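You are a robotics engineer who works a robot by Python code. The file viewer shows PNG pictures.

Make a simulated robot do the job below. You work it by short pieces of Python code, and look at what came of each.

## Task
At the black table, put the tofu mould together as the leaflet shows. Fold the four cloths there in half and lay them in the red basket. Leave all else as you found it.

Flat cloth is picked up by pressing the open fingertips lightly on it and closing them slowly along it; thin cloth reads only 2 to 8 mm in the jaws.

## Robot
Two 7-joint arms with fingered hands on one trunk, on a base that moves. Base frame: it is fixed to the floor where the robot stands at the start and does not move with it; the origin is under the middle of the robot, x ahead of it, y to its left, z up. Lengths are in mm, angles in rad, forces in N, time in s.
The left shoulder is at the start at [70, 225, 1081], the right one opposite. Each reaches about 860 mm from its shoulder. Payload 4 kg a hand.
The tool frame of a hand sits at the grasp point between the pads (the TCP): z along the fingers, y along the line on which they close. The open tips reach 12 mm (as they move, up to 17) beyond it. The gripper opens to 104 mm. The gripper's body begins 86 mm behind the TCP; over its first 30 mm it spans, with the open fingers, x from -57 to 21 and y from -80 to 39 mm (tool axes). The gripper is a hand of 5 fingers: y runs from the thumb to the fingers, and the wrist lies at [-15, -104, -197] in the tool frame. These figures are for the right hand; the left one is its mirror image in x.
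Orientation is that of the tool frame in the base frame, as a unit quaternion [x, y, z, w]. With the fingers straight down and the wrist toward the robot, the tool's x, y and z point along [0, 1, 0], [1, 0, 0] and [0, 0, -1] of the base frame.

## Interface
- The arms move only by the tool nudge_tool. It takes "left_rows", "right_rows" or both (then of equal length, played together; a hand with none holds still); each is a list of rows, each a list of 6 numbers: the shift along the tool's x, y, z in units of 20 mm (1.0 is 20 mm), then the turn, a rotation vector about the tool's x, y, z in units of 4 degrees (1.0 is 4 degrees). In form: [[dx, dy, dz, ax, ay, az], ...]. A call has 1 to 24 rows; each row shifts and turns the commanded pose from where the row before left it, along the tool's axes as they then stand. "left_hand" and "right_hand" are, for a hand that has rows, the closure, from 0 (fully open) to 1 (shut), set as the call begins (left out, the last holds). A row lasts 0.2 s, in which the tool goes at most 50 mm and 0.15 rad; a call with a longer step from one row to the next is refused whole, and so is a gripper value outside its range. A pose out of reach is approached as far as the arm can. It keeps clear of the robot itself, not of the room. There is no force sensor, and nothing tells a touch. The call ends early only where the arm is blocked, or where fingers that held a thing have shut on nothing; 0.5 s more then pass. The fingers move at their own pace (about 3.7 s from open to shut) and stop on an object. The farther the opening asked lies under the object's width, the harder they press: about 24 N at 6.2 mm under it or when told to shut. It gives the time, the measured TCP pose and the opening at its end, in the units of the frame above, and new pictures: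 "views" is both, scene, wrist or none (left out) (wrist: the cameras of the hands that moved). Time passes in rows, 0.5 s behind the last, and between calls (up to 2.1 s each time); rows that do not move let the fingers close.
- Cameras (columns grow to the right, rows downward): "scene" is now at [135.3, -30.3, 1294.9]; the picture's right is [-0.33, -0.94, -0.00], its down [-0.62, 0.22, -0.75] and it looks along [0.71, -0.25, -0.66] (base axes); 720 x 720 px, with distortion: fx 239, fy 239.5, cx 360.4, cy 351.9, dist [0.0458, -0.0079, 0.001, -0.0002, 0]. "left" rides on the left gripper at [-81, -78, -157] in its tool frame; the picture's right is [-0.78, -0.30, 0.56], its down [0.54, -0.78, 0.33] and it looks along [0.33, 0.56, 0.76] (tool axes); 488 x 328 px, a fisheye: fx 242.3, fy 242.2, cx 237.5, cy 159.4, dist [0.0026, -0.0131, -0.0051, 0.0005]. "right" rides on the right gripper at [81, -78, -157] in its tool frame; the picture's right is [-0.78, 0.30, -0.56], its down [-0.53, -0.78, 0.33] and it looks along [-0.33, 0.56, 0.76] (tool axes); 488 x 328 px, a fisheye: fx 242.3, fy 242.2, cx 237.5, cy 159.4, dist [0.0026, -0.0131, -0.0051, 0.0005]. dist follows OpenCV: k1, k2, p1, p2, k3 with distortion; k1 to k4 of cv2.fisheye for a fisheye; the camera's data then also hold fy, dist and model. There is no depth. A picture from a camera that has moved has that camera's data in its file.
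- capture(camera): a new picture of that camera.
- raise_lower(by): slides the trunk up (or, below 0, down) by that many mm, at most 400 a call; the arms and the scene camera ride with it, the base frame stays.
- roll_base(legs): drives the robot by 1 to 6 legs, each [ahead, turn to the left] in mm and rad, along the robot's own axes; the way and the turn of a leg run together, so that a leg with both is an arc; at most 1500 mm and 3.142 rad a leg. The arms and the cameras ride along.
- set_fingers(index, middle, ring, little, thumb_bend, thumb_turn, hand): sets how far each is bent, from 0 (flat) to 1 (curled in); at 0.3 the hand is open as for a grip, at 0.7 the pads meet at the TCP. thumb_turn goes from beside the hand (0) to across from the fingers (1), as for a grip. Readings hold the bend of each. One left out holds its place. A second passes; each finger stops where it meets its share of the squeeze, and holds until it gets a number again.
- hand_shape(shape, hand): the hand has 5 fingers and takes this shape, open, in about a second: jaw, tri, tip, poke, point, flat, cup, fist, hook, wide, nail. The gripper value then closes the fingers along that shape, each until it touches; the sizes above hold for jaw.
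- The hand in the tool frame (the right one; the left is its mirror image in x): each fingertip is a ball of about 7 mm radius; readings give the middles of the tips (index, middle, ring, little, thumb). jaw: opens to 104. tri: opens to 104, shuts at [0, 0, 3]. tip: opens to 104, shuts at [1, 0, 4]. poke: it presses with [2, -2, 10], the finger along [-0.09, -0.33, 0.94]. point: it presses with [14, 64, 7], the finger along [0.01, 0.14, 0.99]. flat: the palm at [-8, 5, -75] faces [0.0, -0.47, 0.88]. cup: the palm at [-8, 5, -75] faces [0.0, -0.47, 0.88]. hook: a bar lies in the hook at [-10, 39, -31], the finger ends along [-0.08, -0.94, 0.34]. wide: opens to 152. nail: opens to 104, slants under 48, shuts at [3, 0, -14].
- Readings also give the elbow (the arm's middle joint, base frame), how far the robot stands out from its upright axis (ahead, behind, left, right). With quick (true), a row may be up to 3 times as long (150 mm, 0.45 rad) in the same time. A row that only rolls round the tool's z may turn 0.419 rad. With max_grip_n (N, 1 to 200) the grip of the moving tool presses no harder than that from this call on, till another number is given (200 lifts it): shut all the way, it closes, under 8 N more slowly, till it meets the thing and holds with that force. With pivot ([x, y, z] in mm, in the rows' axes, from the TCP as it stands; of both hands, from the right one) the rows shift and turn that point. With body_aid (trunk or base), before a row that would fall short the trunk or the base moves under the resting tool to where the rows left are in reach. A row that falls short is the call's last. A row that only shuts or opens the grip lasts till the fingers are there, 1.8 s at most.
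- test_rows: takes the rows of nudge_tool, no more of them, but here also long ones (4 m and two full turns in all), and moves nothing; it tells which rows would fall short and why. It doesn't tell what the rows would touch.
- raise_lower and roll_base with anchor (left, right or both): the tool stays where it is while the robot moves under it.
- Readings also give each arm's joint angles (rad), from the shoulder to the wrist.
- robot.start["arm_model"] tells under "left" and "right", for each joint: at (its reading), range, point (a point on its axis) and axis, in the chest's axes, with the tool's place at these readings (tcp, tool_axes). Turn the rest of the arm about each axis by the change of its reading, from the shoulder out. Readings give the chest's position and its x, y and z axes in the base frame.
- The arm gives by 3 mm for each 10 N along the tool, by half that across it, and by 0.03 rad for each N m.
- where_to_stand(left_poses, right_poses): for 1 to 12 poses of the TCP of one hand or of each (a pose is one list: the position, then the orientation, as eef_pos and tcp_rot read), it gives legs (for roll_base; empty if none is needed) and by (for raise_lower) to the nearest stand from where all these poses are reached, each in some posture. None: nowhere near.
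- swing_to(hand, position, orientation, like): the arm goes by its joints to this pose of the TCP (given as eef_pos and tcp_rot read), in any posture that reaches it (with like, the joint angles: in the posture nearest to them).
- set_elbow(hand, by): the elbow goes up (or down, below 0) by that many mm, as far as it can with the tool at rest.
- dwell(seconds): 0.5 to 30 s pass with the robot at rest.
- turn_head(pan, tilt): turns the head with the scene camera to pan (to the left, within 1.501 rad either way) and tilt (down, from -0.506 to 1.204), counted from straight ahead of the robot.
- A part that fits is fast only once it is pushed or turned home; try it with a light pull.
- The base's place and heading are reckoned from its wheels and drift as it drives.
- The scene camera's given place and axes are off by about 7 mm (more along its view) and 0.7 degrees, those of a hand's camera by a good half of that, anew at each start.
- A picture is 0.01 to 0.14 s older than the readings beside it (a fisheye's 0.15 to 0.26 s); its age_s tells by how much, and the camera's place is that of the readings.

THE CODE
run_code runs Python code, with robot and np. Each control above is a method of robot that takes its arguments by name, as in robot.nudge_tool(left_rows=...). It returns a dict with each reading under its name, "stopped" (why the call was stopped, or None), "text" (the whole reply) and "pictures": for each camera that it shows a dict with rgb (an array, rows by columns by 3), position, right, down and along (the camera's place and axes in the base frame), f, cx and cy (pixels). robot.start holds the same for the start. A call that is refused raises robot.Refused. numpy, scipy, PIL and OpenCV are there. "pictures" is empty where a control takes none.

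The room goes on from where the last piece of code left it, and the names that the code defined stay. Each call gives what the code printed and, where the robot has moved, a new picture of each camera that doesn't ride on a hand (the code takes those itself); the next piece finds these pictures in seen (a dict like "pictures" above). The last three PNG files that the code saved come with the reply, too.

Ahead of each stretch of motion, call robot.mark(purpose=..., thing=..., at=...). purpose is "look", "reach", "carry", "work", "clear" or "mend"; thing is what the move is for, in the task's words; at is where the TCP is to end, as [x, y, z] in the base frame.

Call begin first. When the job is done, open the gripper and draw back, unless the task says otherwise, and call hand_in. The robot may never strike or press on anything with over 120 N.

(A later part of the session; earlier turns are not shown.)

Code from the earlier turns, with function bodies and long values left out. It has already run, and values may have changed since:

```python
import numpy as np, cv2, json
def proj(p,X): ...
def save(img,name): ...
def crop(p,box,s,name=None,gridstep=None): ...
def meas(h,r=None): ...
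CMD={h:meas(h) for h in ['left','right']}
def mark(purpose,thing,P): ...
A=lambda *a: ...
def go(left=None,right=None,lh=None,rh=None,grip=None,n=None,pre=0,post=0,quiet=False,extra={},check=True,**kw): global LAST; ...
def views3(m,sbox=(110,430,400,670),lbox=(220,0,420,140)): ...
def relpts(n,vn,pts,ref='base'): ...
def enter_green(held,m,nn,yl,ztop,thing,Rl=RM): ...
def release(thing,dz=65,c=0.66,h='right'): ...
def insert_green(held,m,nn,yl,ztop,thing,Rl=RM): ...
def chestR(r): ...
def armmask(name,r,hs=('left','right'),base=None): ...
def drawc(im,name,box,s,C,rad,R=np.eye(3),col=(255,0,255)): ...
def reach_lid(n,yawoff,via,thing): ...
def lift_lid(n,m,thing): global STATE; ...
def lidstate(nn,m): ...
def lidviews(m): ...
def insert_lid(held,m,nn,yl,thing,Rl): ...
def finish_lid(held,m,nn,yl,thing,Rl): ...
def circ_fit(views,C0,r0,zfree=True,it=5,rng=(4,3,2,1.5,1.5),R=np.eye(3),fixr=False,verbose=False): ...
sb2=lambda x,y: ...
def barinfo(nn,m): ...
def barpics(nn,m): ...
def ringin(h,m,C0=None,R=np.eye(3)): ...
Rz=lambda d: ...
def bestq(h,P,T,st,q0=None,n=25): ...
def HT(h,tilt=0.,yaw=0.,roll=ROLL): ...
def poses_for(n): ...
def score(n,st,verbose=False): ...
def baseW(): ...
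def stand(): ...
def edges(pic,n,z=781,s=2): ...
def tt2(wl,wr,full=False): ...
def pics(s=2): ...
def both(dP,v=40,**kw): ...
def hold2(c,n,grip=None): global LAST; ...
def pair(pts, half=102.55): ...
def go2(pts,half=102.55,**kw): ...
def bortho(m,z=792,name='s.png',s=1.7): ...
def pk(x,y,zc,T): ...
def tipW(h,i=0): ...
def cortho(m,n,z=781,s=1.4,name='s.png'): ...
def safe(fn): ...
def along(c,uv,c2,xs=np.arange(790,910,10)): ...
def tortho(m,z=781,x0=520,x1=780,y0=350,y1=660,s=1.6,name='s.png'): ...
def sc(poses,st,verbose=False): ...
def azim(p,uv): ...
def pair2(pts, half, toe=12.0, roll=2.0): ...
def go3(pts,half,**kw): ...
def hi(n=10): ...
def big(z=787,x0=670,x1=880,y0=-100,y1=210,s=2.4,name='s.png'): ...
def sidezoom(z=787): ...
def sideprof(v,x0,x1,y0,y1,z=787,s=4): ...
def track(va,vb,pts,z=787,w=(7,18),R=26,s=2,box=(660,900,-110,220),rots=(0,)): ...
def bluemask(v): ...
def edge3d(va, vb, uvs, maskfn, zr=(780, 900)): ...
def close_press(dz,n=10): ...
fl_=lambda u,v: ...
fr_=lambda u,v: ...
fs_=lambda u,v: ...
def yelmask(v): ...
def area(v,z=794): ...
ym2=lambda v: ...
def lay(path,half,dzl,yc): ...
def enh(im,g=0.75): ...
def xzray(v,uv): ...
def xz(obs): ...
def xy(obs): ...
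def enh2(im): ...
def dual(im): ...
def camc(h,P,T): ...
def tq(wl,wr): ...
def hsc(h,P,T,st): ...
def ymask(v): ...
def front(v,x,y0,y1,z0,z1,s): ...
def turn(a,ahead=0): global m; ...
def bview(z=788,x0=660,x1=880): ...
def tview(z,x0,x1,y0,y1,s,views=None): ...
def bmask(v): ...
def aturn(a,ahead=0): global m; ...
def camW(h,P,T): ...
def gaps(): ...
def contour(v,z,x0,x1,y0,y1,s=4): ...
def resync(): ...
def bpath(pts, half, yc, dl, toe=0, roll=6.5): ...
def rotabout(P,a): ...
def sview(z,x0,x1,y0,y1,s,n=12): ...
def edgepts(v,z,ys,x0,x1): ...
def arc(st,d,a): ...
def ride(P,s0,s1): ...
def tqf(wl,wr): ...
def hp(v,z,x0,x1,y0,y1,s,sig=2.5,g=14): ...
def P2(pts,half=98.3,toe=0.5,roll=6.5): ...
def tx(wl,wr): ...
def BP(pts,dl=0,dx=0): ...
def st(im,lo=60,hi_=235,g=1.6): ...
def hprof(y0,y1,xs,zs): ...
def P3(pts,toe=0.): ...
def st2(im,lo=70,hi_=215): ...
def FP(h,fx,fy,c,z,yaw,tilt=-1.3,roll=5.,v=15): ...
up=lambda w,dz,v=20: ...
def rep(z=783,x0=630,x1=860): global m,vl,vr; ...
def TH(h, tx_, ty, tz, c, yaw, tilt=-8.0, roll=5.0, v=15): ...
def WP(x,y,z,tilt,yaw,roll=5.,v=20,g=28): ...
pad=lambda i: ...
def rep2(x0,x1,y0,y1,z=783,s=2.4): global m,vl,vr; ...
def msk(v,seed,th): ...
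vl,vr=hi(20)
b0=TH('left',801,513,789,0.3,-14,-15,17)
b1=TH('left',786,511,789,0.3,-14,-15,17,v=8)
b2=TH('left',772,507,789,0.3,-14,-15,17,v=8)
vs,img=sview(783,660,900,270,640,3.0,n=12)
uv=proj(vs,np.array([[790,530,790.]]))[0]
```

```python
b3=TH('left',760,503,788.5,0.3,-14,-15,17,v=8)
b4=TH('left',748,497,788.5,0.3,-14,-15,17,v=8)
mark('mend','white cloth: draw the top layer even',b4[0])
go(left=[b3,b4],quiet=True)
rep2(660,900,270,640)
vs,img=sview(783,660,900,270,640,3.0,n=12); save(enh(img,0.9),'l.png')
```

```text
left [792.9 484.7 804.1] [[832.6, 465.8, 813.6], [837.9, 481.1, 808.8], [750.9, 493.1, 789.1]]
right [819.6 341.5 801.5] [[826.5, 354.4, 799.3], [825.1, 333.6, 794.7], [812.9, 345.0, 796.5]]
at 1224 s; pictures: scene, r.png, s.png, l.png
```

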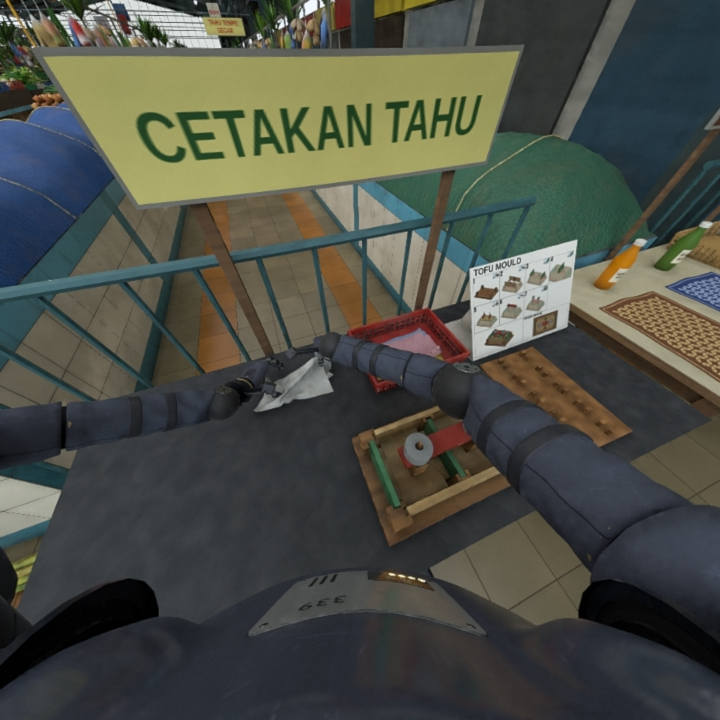

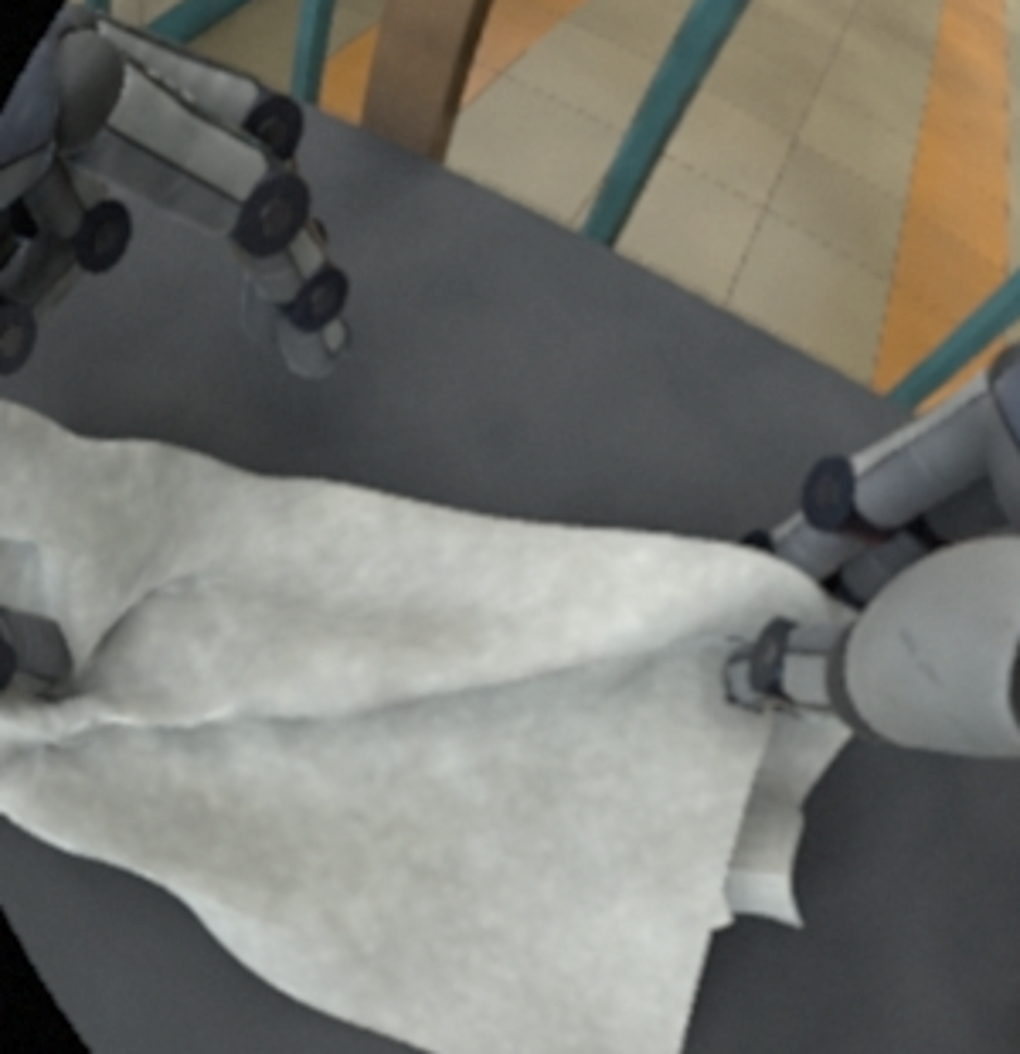

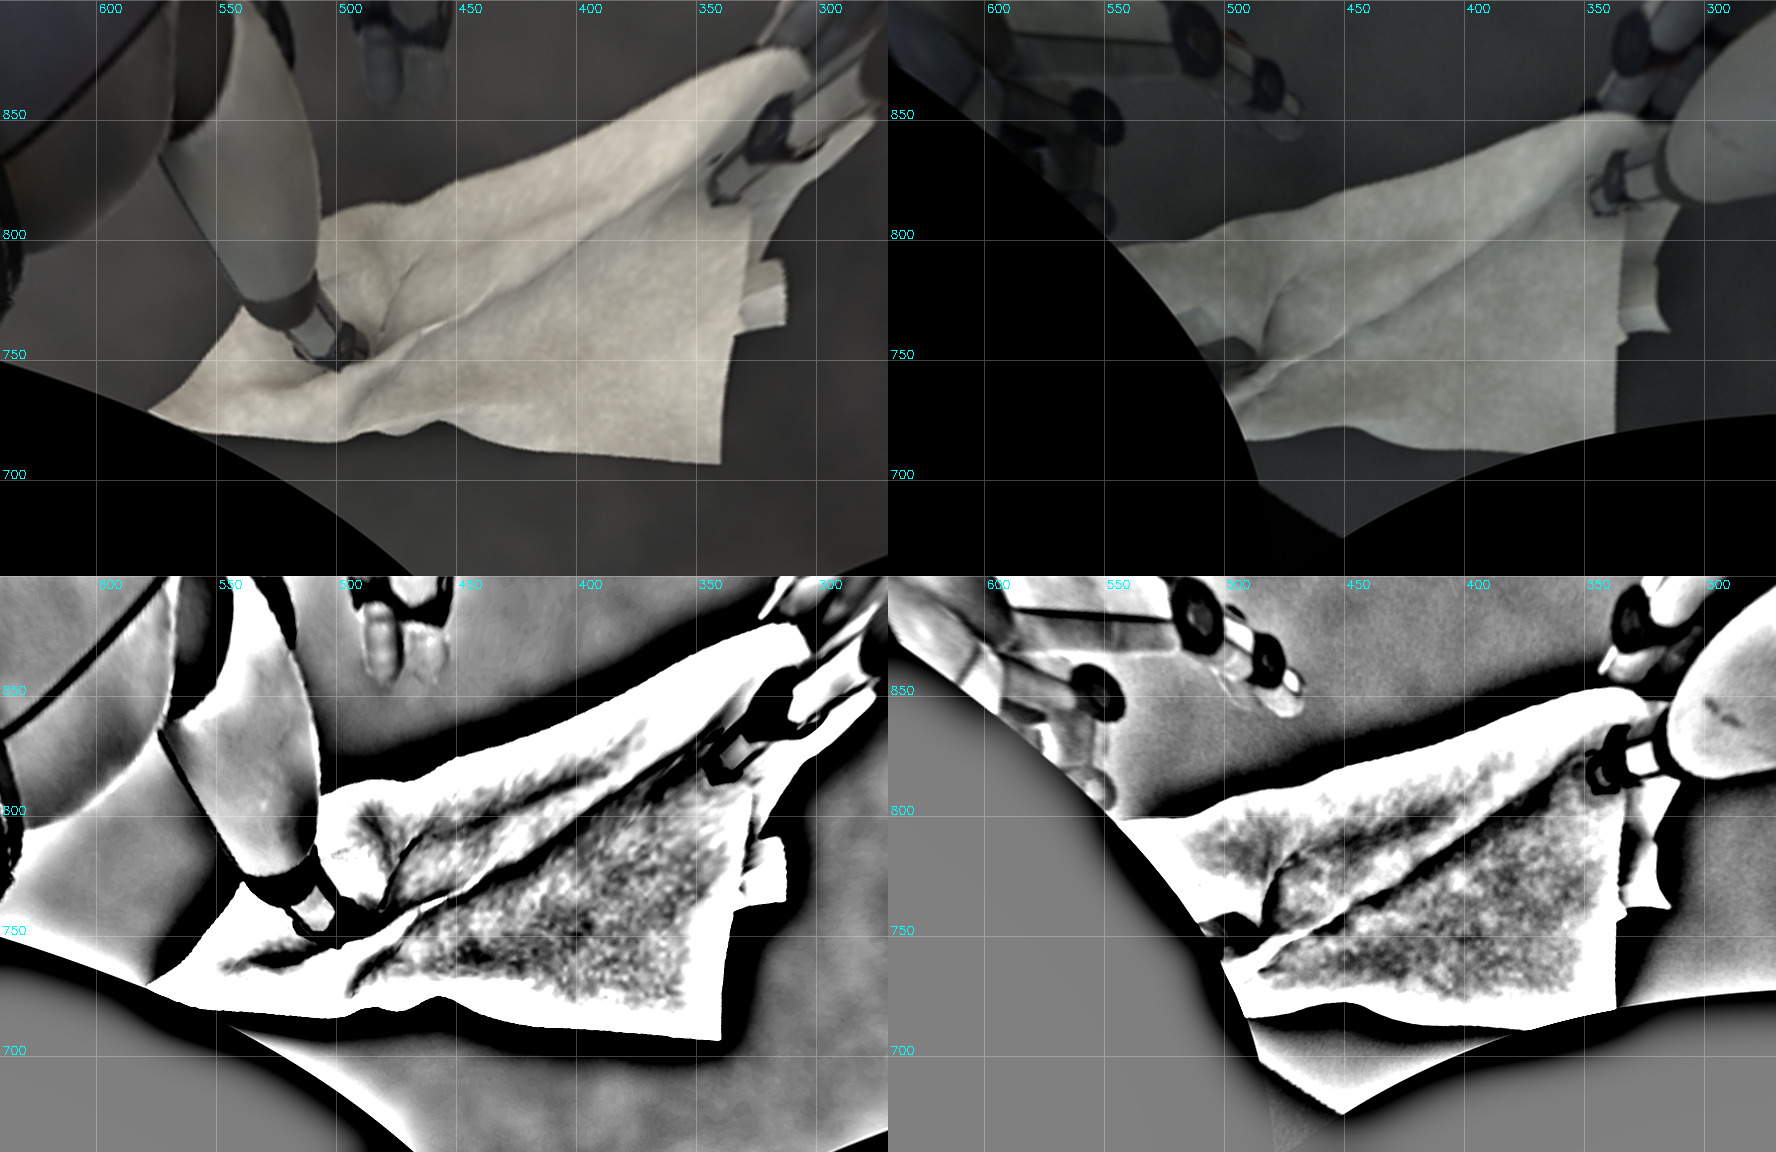

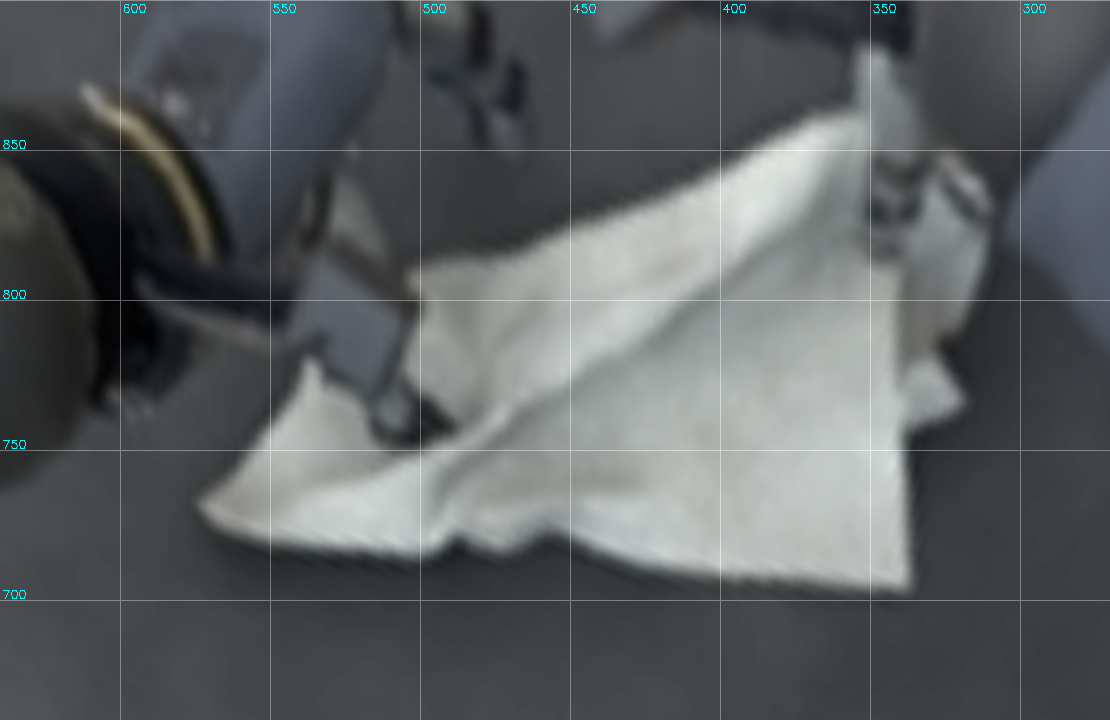

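```python
import linecache,re
ks=sorted([k for k in linecache.cache if re.match(r'code\d+',k)],key=lambda s:int(s[4:]))
print(len(ks),ks[0],ks[-1])
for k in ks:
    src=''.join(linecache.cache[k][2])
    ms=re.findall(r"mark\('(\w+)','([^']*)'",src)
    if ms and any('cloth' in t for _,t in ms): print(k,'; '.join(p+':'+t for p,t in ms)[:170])
```

```text
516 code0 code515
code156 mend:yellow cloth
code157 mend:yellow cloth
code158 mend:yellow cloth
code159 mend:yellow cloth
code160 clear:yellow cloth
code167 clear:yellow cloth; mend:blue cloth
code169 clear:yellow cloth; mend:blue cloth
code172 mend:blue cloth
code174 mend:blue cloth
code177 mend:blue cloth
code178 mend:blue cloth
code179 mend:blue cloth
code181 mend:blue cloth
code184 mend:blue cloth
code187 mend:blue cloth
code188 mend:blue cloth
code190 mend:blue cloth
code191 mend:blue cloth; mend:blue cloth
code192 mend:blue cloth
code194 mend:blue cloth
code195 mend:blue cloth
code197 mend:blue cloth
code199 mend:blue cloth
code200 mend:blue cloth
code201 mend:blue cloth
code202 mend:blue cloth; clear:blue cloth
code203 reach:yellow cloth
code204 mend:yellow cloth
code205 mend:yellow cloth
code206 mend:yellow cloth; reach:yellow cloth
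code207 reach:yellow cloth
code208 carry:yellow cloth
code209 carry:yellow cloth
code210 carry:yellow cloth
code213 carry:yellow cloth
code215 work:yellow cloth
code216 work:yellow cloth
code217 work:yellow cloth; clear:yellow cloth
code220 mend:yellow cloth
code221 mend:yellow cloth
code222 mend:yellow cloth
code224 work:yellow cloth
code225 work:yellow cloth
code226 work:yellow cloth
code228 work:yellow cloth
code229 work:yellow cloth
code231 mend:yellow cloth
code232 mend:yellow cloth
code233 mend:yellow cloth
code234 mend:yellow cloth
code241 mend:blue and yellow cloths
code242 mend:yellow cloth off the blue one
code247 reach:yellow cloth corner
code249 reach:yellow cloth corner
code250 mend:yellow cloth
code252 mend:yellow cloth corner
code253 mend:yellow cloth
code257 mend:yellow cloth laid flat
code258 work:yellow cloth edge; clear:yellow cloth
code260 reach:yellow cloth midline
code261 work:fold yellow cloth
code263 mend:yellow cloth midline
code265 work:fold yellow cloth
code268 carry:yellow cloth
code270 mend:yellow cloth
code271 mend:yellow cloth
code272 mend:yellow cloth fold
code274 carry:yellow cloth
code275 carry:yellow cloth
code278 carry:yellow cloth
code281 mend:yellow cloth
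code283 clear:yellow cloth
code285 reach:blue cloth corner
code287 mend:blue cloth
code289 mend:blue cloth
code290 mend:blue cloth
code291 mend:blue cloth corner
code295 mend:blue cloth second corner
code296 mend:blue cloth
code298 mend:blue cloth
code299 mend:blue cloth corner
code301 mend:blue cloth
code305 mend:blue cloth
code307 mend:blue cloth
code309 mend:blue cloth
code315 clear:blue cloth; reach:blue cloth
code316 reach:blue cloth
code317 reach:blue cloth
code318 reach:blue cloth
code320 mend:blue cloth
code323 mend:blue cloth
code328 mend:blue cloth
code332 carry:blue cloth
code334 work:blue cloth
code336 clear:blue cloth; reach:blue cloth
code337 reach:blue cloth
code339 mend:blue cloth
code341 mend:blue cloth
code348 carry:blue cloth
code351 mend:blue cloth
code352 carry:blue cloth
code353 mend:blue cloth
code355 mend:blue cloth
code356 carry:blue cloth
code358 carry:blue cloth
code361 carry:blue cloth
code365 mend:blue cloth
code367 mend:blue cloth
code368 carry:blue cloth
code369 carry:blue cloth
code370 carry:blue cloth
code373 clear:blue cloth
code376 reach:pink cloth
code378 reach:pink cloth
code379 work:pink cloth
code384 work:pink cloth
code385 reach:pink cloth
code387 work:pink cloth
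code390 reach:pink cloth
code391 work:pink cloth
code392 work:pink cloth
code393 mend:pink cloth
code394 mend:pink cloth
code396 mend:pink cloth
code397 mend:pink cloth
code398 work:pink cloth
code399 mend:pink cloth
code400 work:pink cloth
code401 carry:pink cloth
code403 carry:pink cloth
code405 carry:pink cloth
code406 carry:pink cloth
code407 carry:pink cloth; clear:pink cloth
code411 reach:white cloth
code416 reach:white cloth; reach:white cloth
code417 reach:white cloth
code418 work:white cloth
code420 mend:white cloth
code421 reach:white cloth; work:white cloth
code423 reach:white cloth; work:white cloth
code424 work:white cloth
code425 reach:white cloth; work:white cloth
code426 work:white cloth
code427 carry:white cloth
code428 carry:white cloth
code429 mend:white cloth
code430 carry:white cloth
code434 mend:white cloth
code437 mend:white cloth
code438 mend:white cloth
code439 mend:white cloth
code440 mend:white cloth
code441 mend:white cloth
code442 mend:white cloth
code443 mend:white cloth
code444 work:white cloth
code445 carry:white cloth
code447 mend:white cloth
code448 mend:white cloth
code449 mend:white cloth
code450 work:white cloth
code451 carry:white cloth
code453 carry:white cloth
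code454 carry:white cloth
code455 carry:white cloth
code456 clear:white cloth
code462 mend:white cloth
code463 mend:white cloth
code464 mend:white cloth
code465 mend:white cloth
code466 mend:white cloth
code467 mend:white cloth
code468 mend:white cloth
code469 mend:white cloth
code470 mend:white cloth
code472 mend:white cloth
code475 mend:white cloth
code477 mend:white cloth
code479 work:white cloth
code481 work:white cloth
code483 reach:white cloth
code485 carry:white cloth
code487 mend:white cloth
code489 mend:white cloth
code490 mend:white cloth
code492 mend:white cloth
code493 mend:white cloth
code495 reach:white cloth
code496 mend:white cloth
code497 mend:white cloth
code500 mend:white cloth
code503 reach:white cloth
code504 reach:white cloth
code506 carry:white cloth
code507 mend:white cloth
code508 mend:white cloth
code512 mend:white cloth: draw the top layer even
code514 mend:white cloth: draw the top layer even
at 1224 s; pictures: none, as the robot has not moved
```

```python
P0,T0=CMD['left']
TL=HT('left',-3,-20,6)
wl=[(P0+A(2,0,22),T0,10),(A(765,520,838),HT('left',-8,-18,10),20),(A(742,545,826),TL,16)]
t=tx(wl,None); print(t)
mark('mend','white cloth: top-left corner',A(742,545,791))
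go(left=wl,lh=0.6,pre=0,post=1,quiet=True)
rep2(660,860,420,620,s=3.0)
vs,img=sview(783,660,900,270,640,3.0,n=12); save(enh(img,0.9),'r.png')
```

```text
exact N=8 every row is in reach
left [743.5 541.8 824.3] [[766.2, 525.3, 822.6], [772.8, 539.7, 821.5], [716.1, 551.7, 820.1]]
right [819.9 341.4 801.1] [[826.8, 354.3, 798.9], [825.4, 333.5, 794.3], [813.2, 344.9, 796.1]]
at 1227 s; pictures: scene, l.png, s.png, r.png
```

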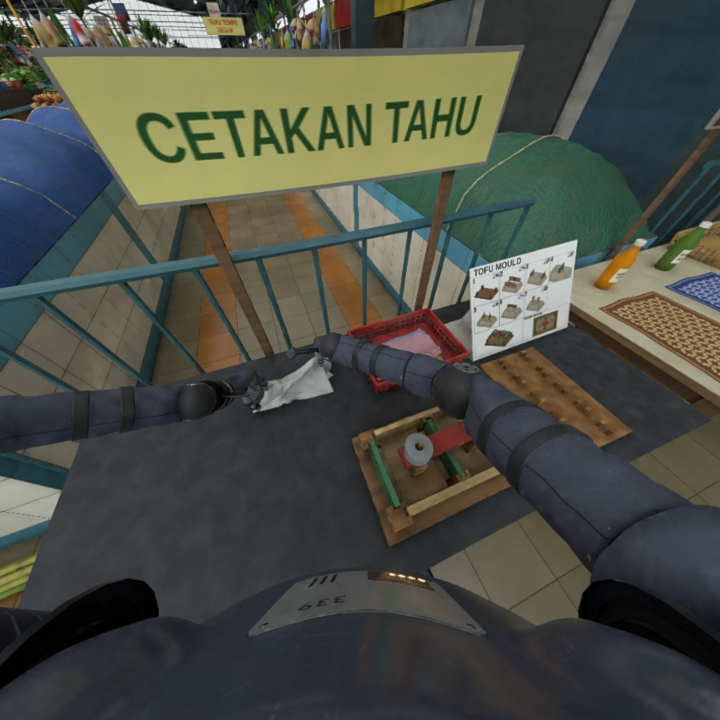

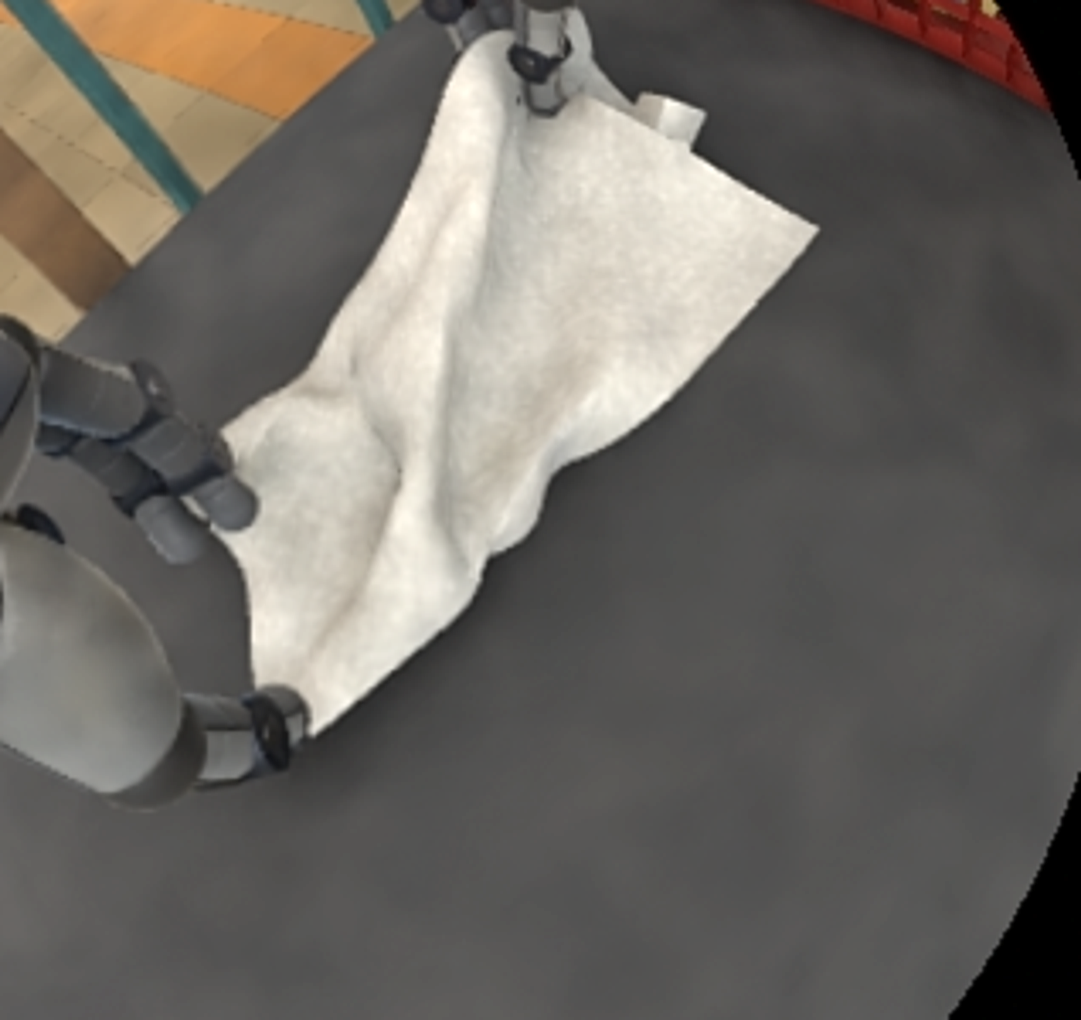

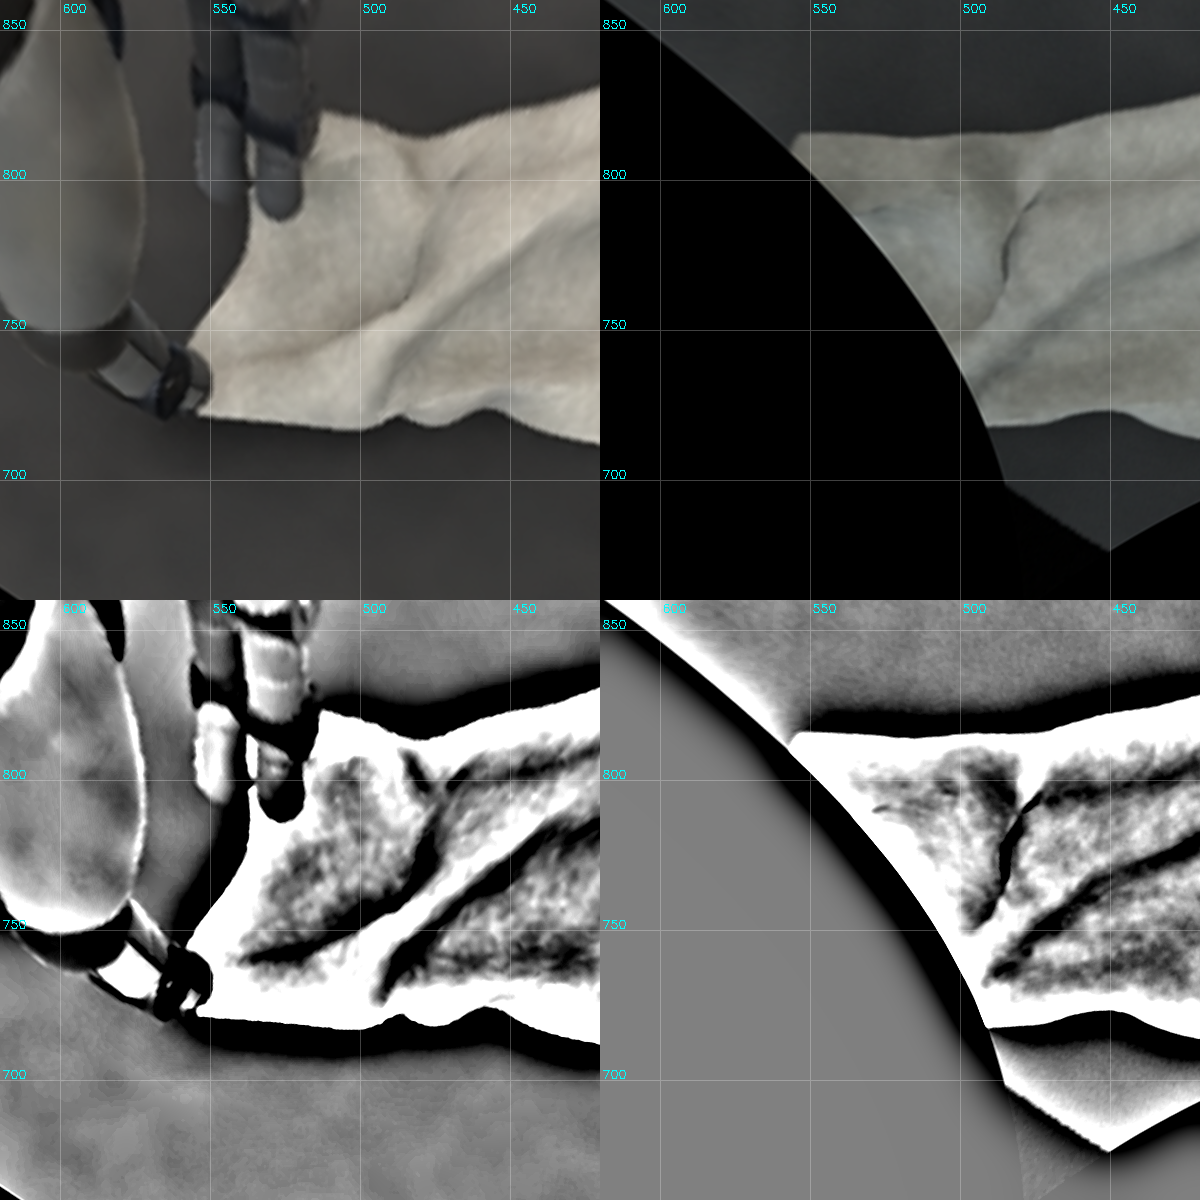

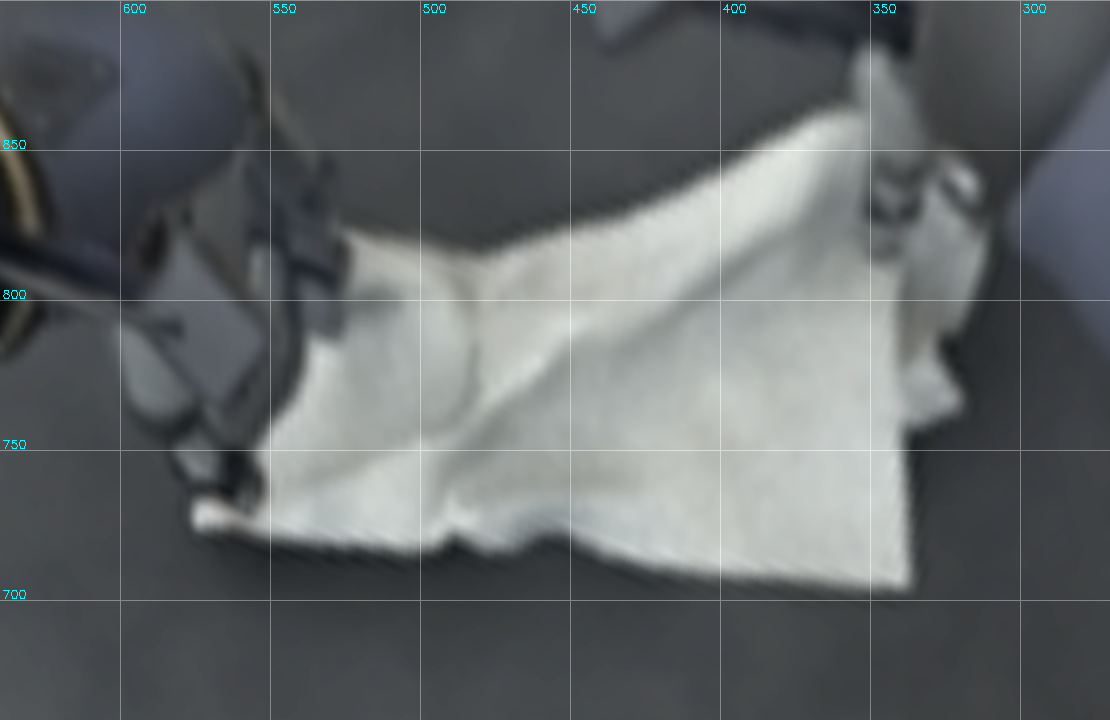

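```python
TL=HT('left',-1.5,-18,5); PL=A(736.5,549,792.3)
mark('mend','white cloth: top-left corner',PL)
go(left=[(PL+A(0,0,12),TL,12),(PL,TL,6)],post=1,quiet=True)
print([tipW('left',i).round(1) for i in (0,1,4)])
go(left=[(PL-A(0,0,0.8),TL,5)],lh=1.0,post=9,check=False,quiet=True)
gaps()
rep2(660,860,420,620,s=3.0)
```

```text
[array([760.7, 529.3, 790. ]), array([766.9, 543.9, 789.2]), array([709.8, 554.1, 789. ])]
left gap idx 11.1 mid 10.1 open 0.0 [[-5.3, -0.6, 3.5], [8.6, -1.6, 1.6], [0.5, -11.7, 3.1]]
right gap idx 12.7 mid 13.2 open 0.0 [[13.2, 5.4, 4.0], [-8.0, 5.9, 6.4], [2.3, -7.3, 4.8]]
left [738.7 544.2 792.7] [[736.5, 539.0, 789.7], [739.9, 552.7, 790.2], [727.7, 548.0, 789.1]]
right [819.4 341.3 801.6] [[826.4, 354.2, 799.4], [825.0, 333.4, 794.8], [812.8, 344.8, 796.6]]
at 1232 s; pictures: scene, l.png, r.png, s.png
```

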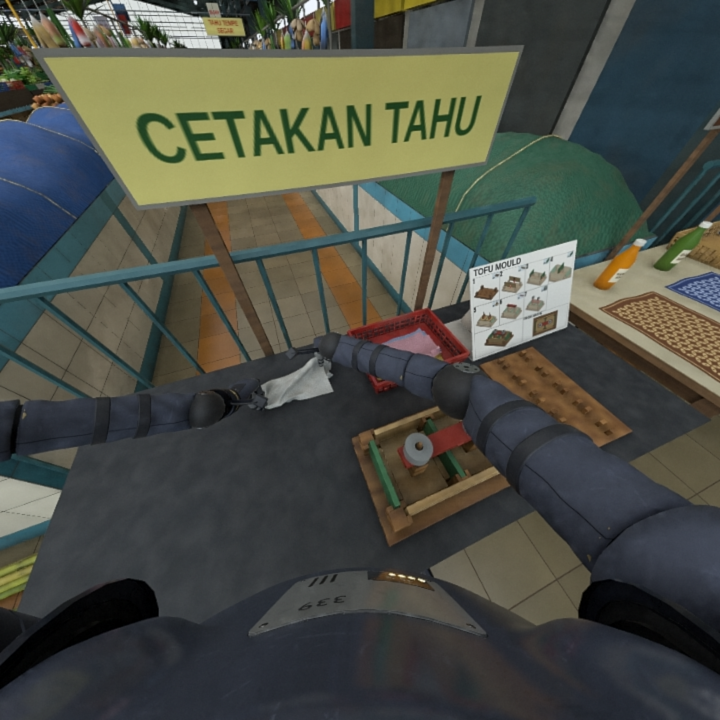

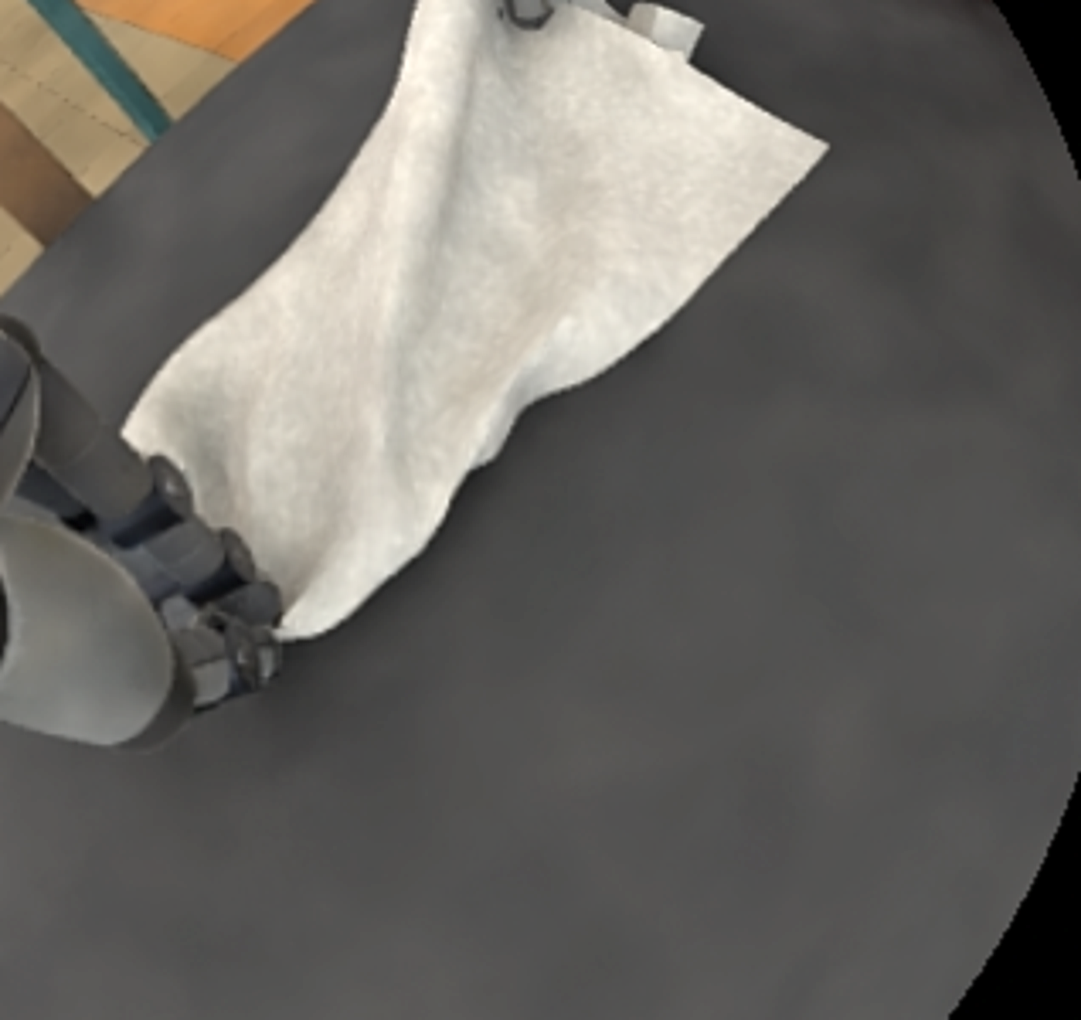

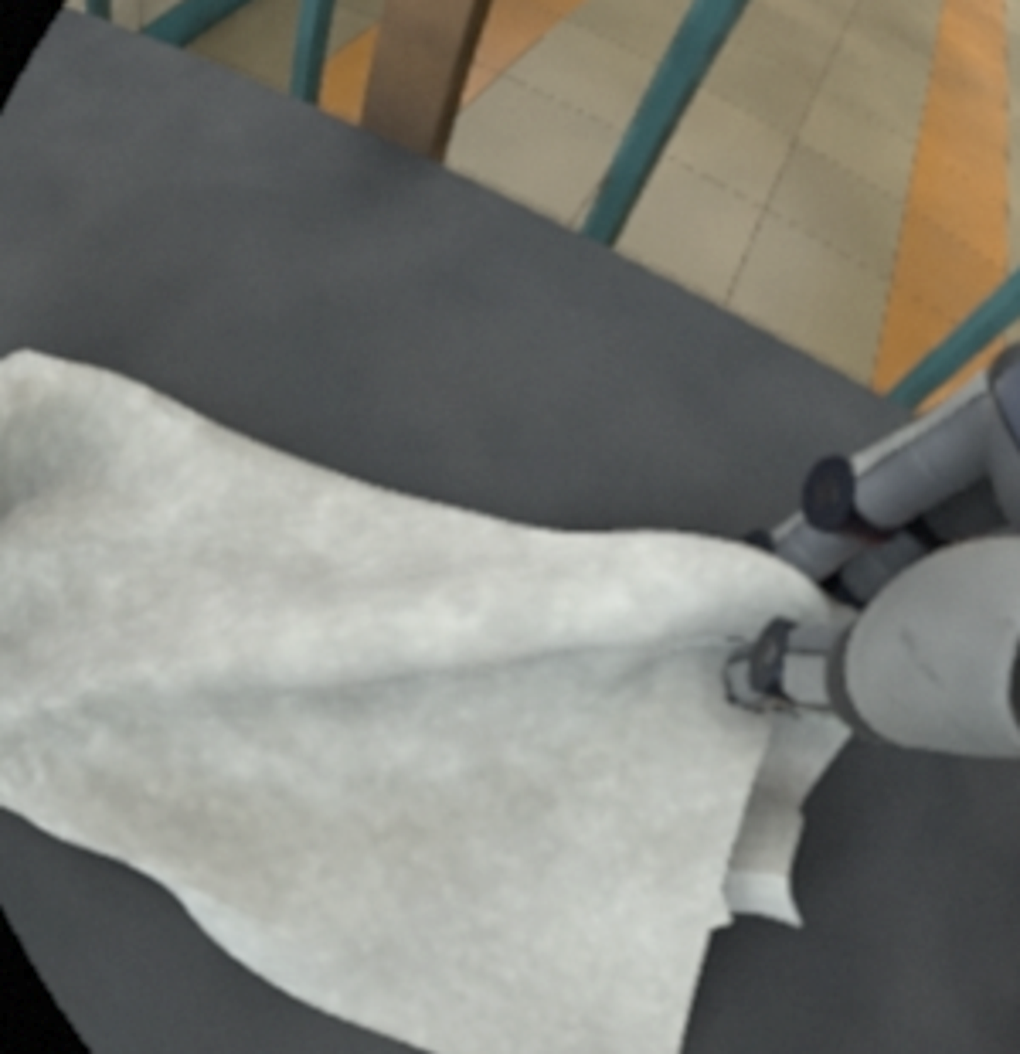

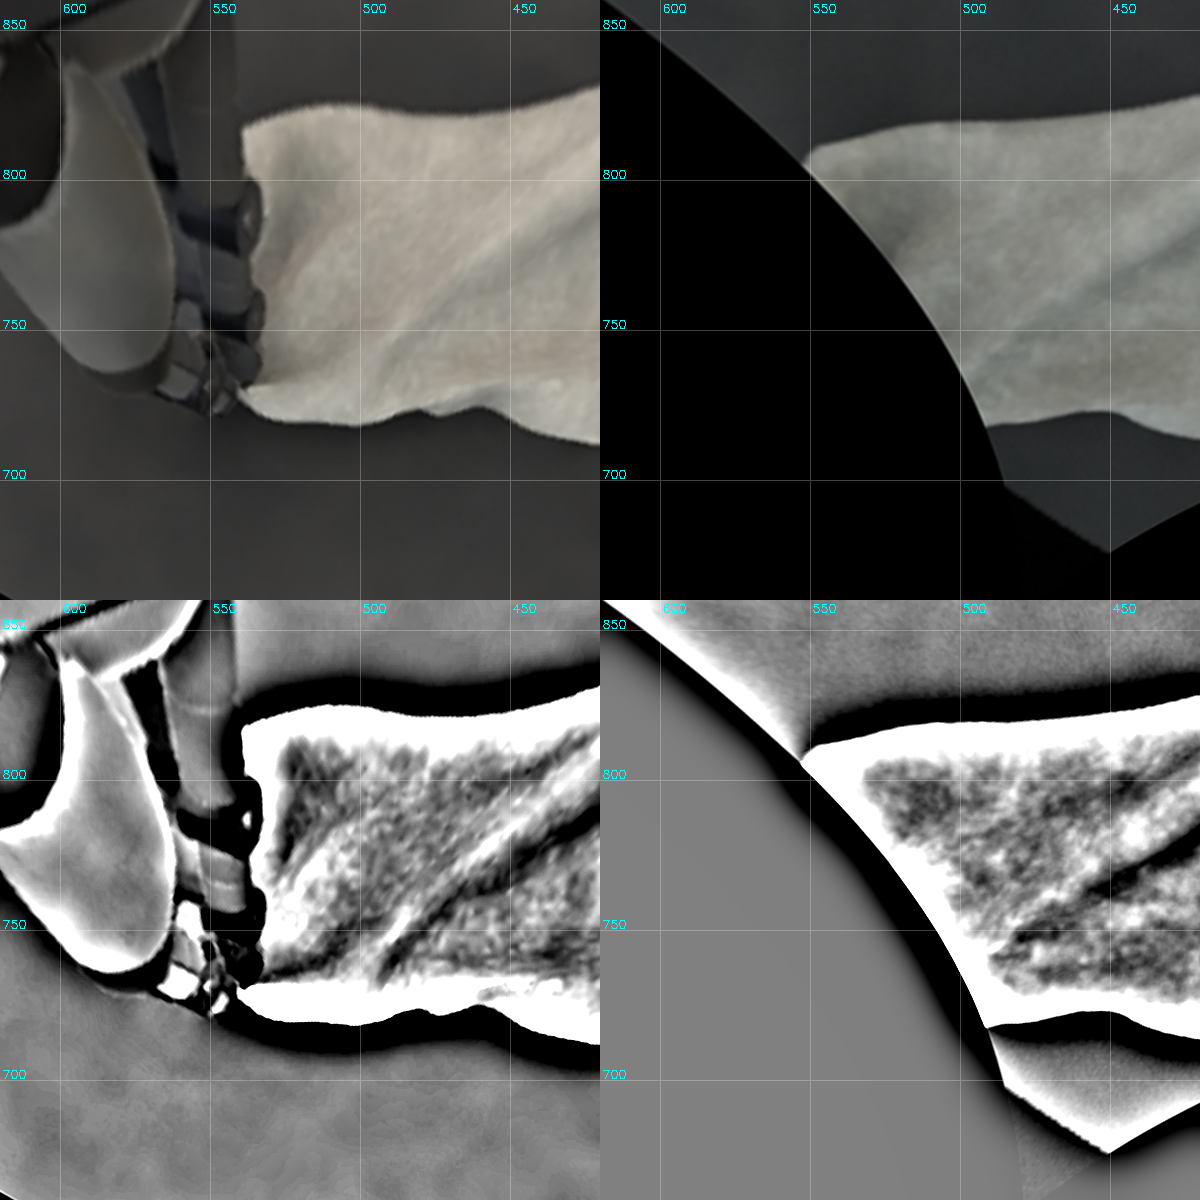

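```python
PR0,TR0=CMD['right']
mark('mend','white cloth: lift corner, let the crease go',A(730,548,835))
wl=[(PL+A(0,0,14),TL,6),(A(730,548,835),HT('left',-3,-10,5),10)]
wr=[(PR0+A(2,0,1),TR0,2)]
go(left=wl,right=wr,rh=0.6,n=8,check=False,quiet=True)
TR=HT('right',-3,-2,6)
wr=[(PR0+A(0,0,25),TR0,12),(A(790,345,850),TR,18)]
print(tx(None,wr))
mark('mend','white cloth: top-right corner',A(728,360,791))
go(right=wr,quiet=True)
gaps()
rep2(660,900,270,640)
vs,img=sview(783,660,900,270,640,3.0,n=12); save(enh(img,0.9),'r.png')
```

```text
exact N=6 every row is in reach
left gap idx 12.0 mid 10.1 open 0.0 [[-5.4, 0.3, 3.0], [8.6, -1.6, 1.6], [1.9, -11.7, 3.0]]
right gap idx 58.3 mid 57.6 open 42.0 [[8.3, 28.1, 4.4], [-9.1, 27.4, 2.5], [0.0, -30.2, 2.9]]
left [731.7 545.2 832.8] [[731.1, 539.6, 830.3], [731.7, 553.8, 830.3], [720.6, 548.8, 829.0]]
right [789.7 343.3 849.8] [[818.3, 350.9, 848.0], [816.9, 333.5, 848.1], [759.8, 344.7, 845.1]]
at 1236 s; pictures: scene, l.png, s.png, r.png
```

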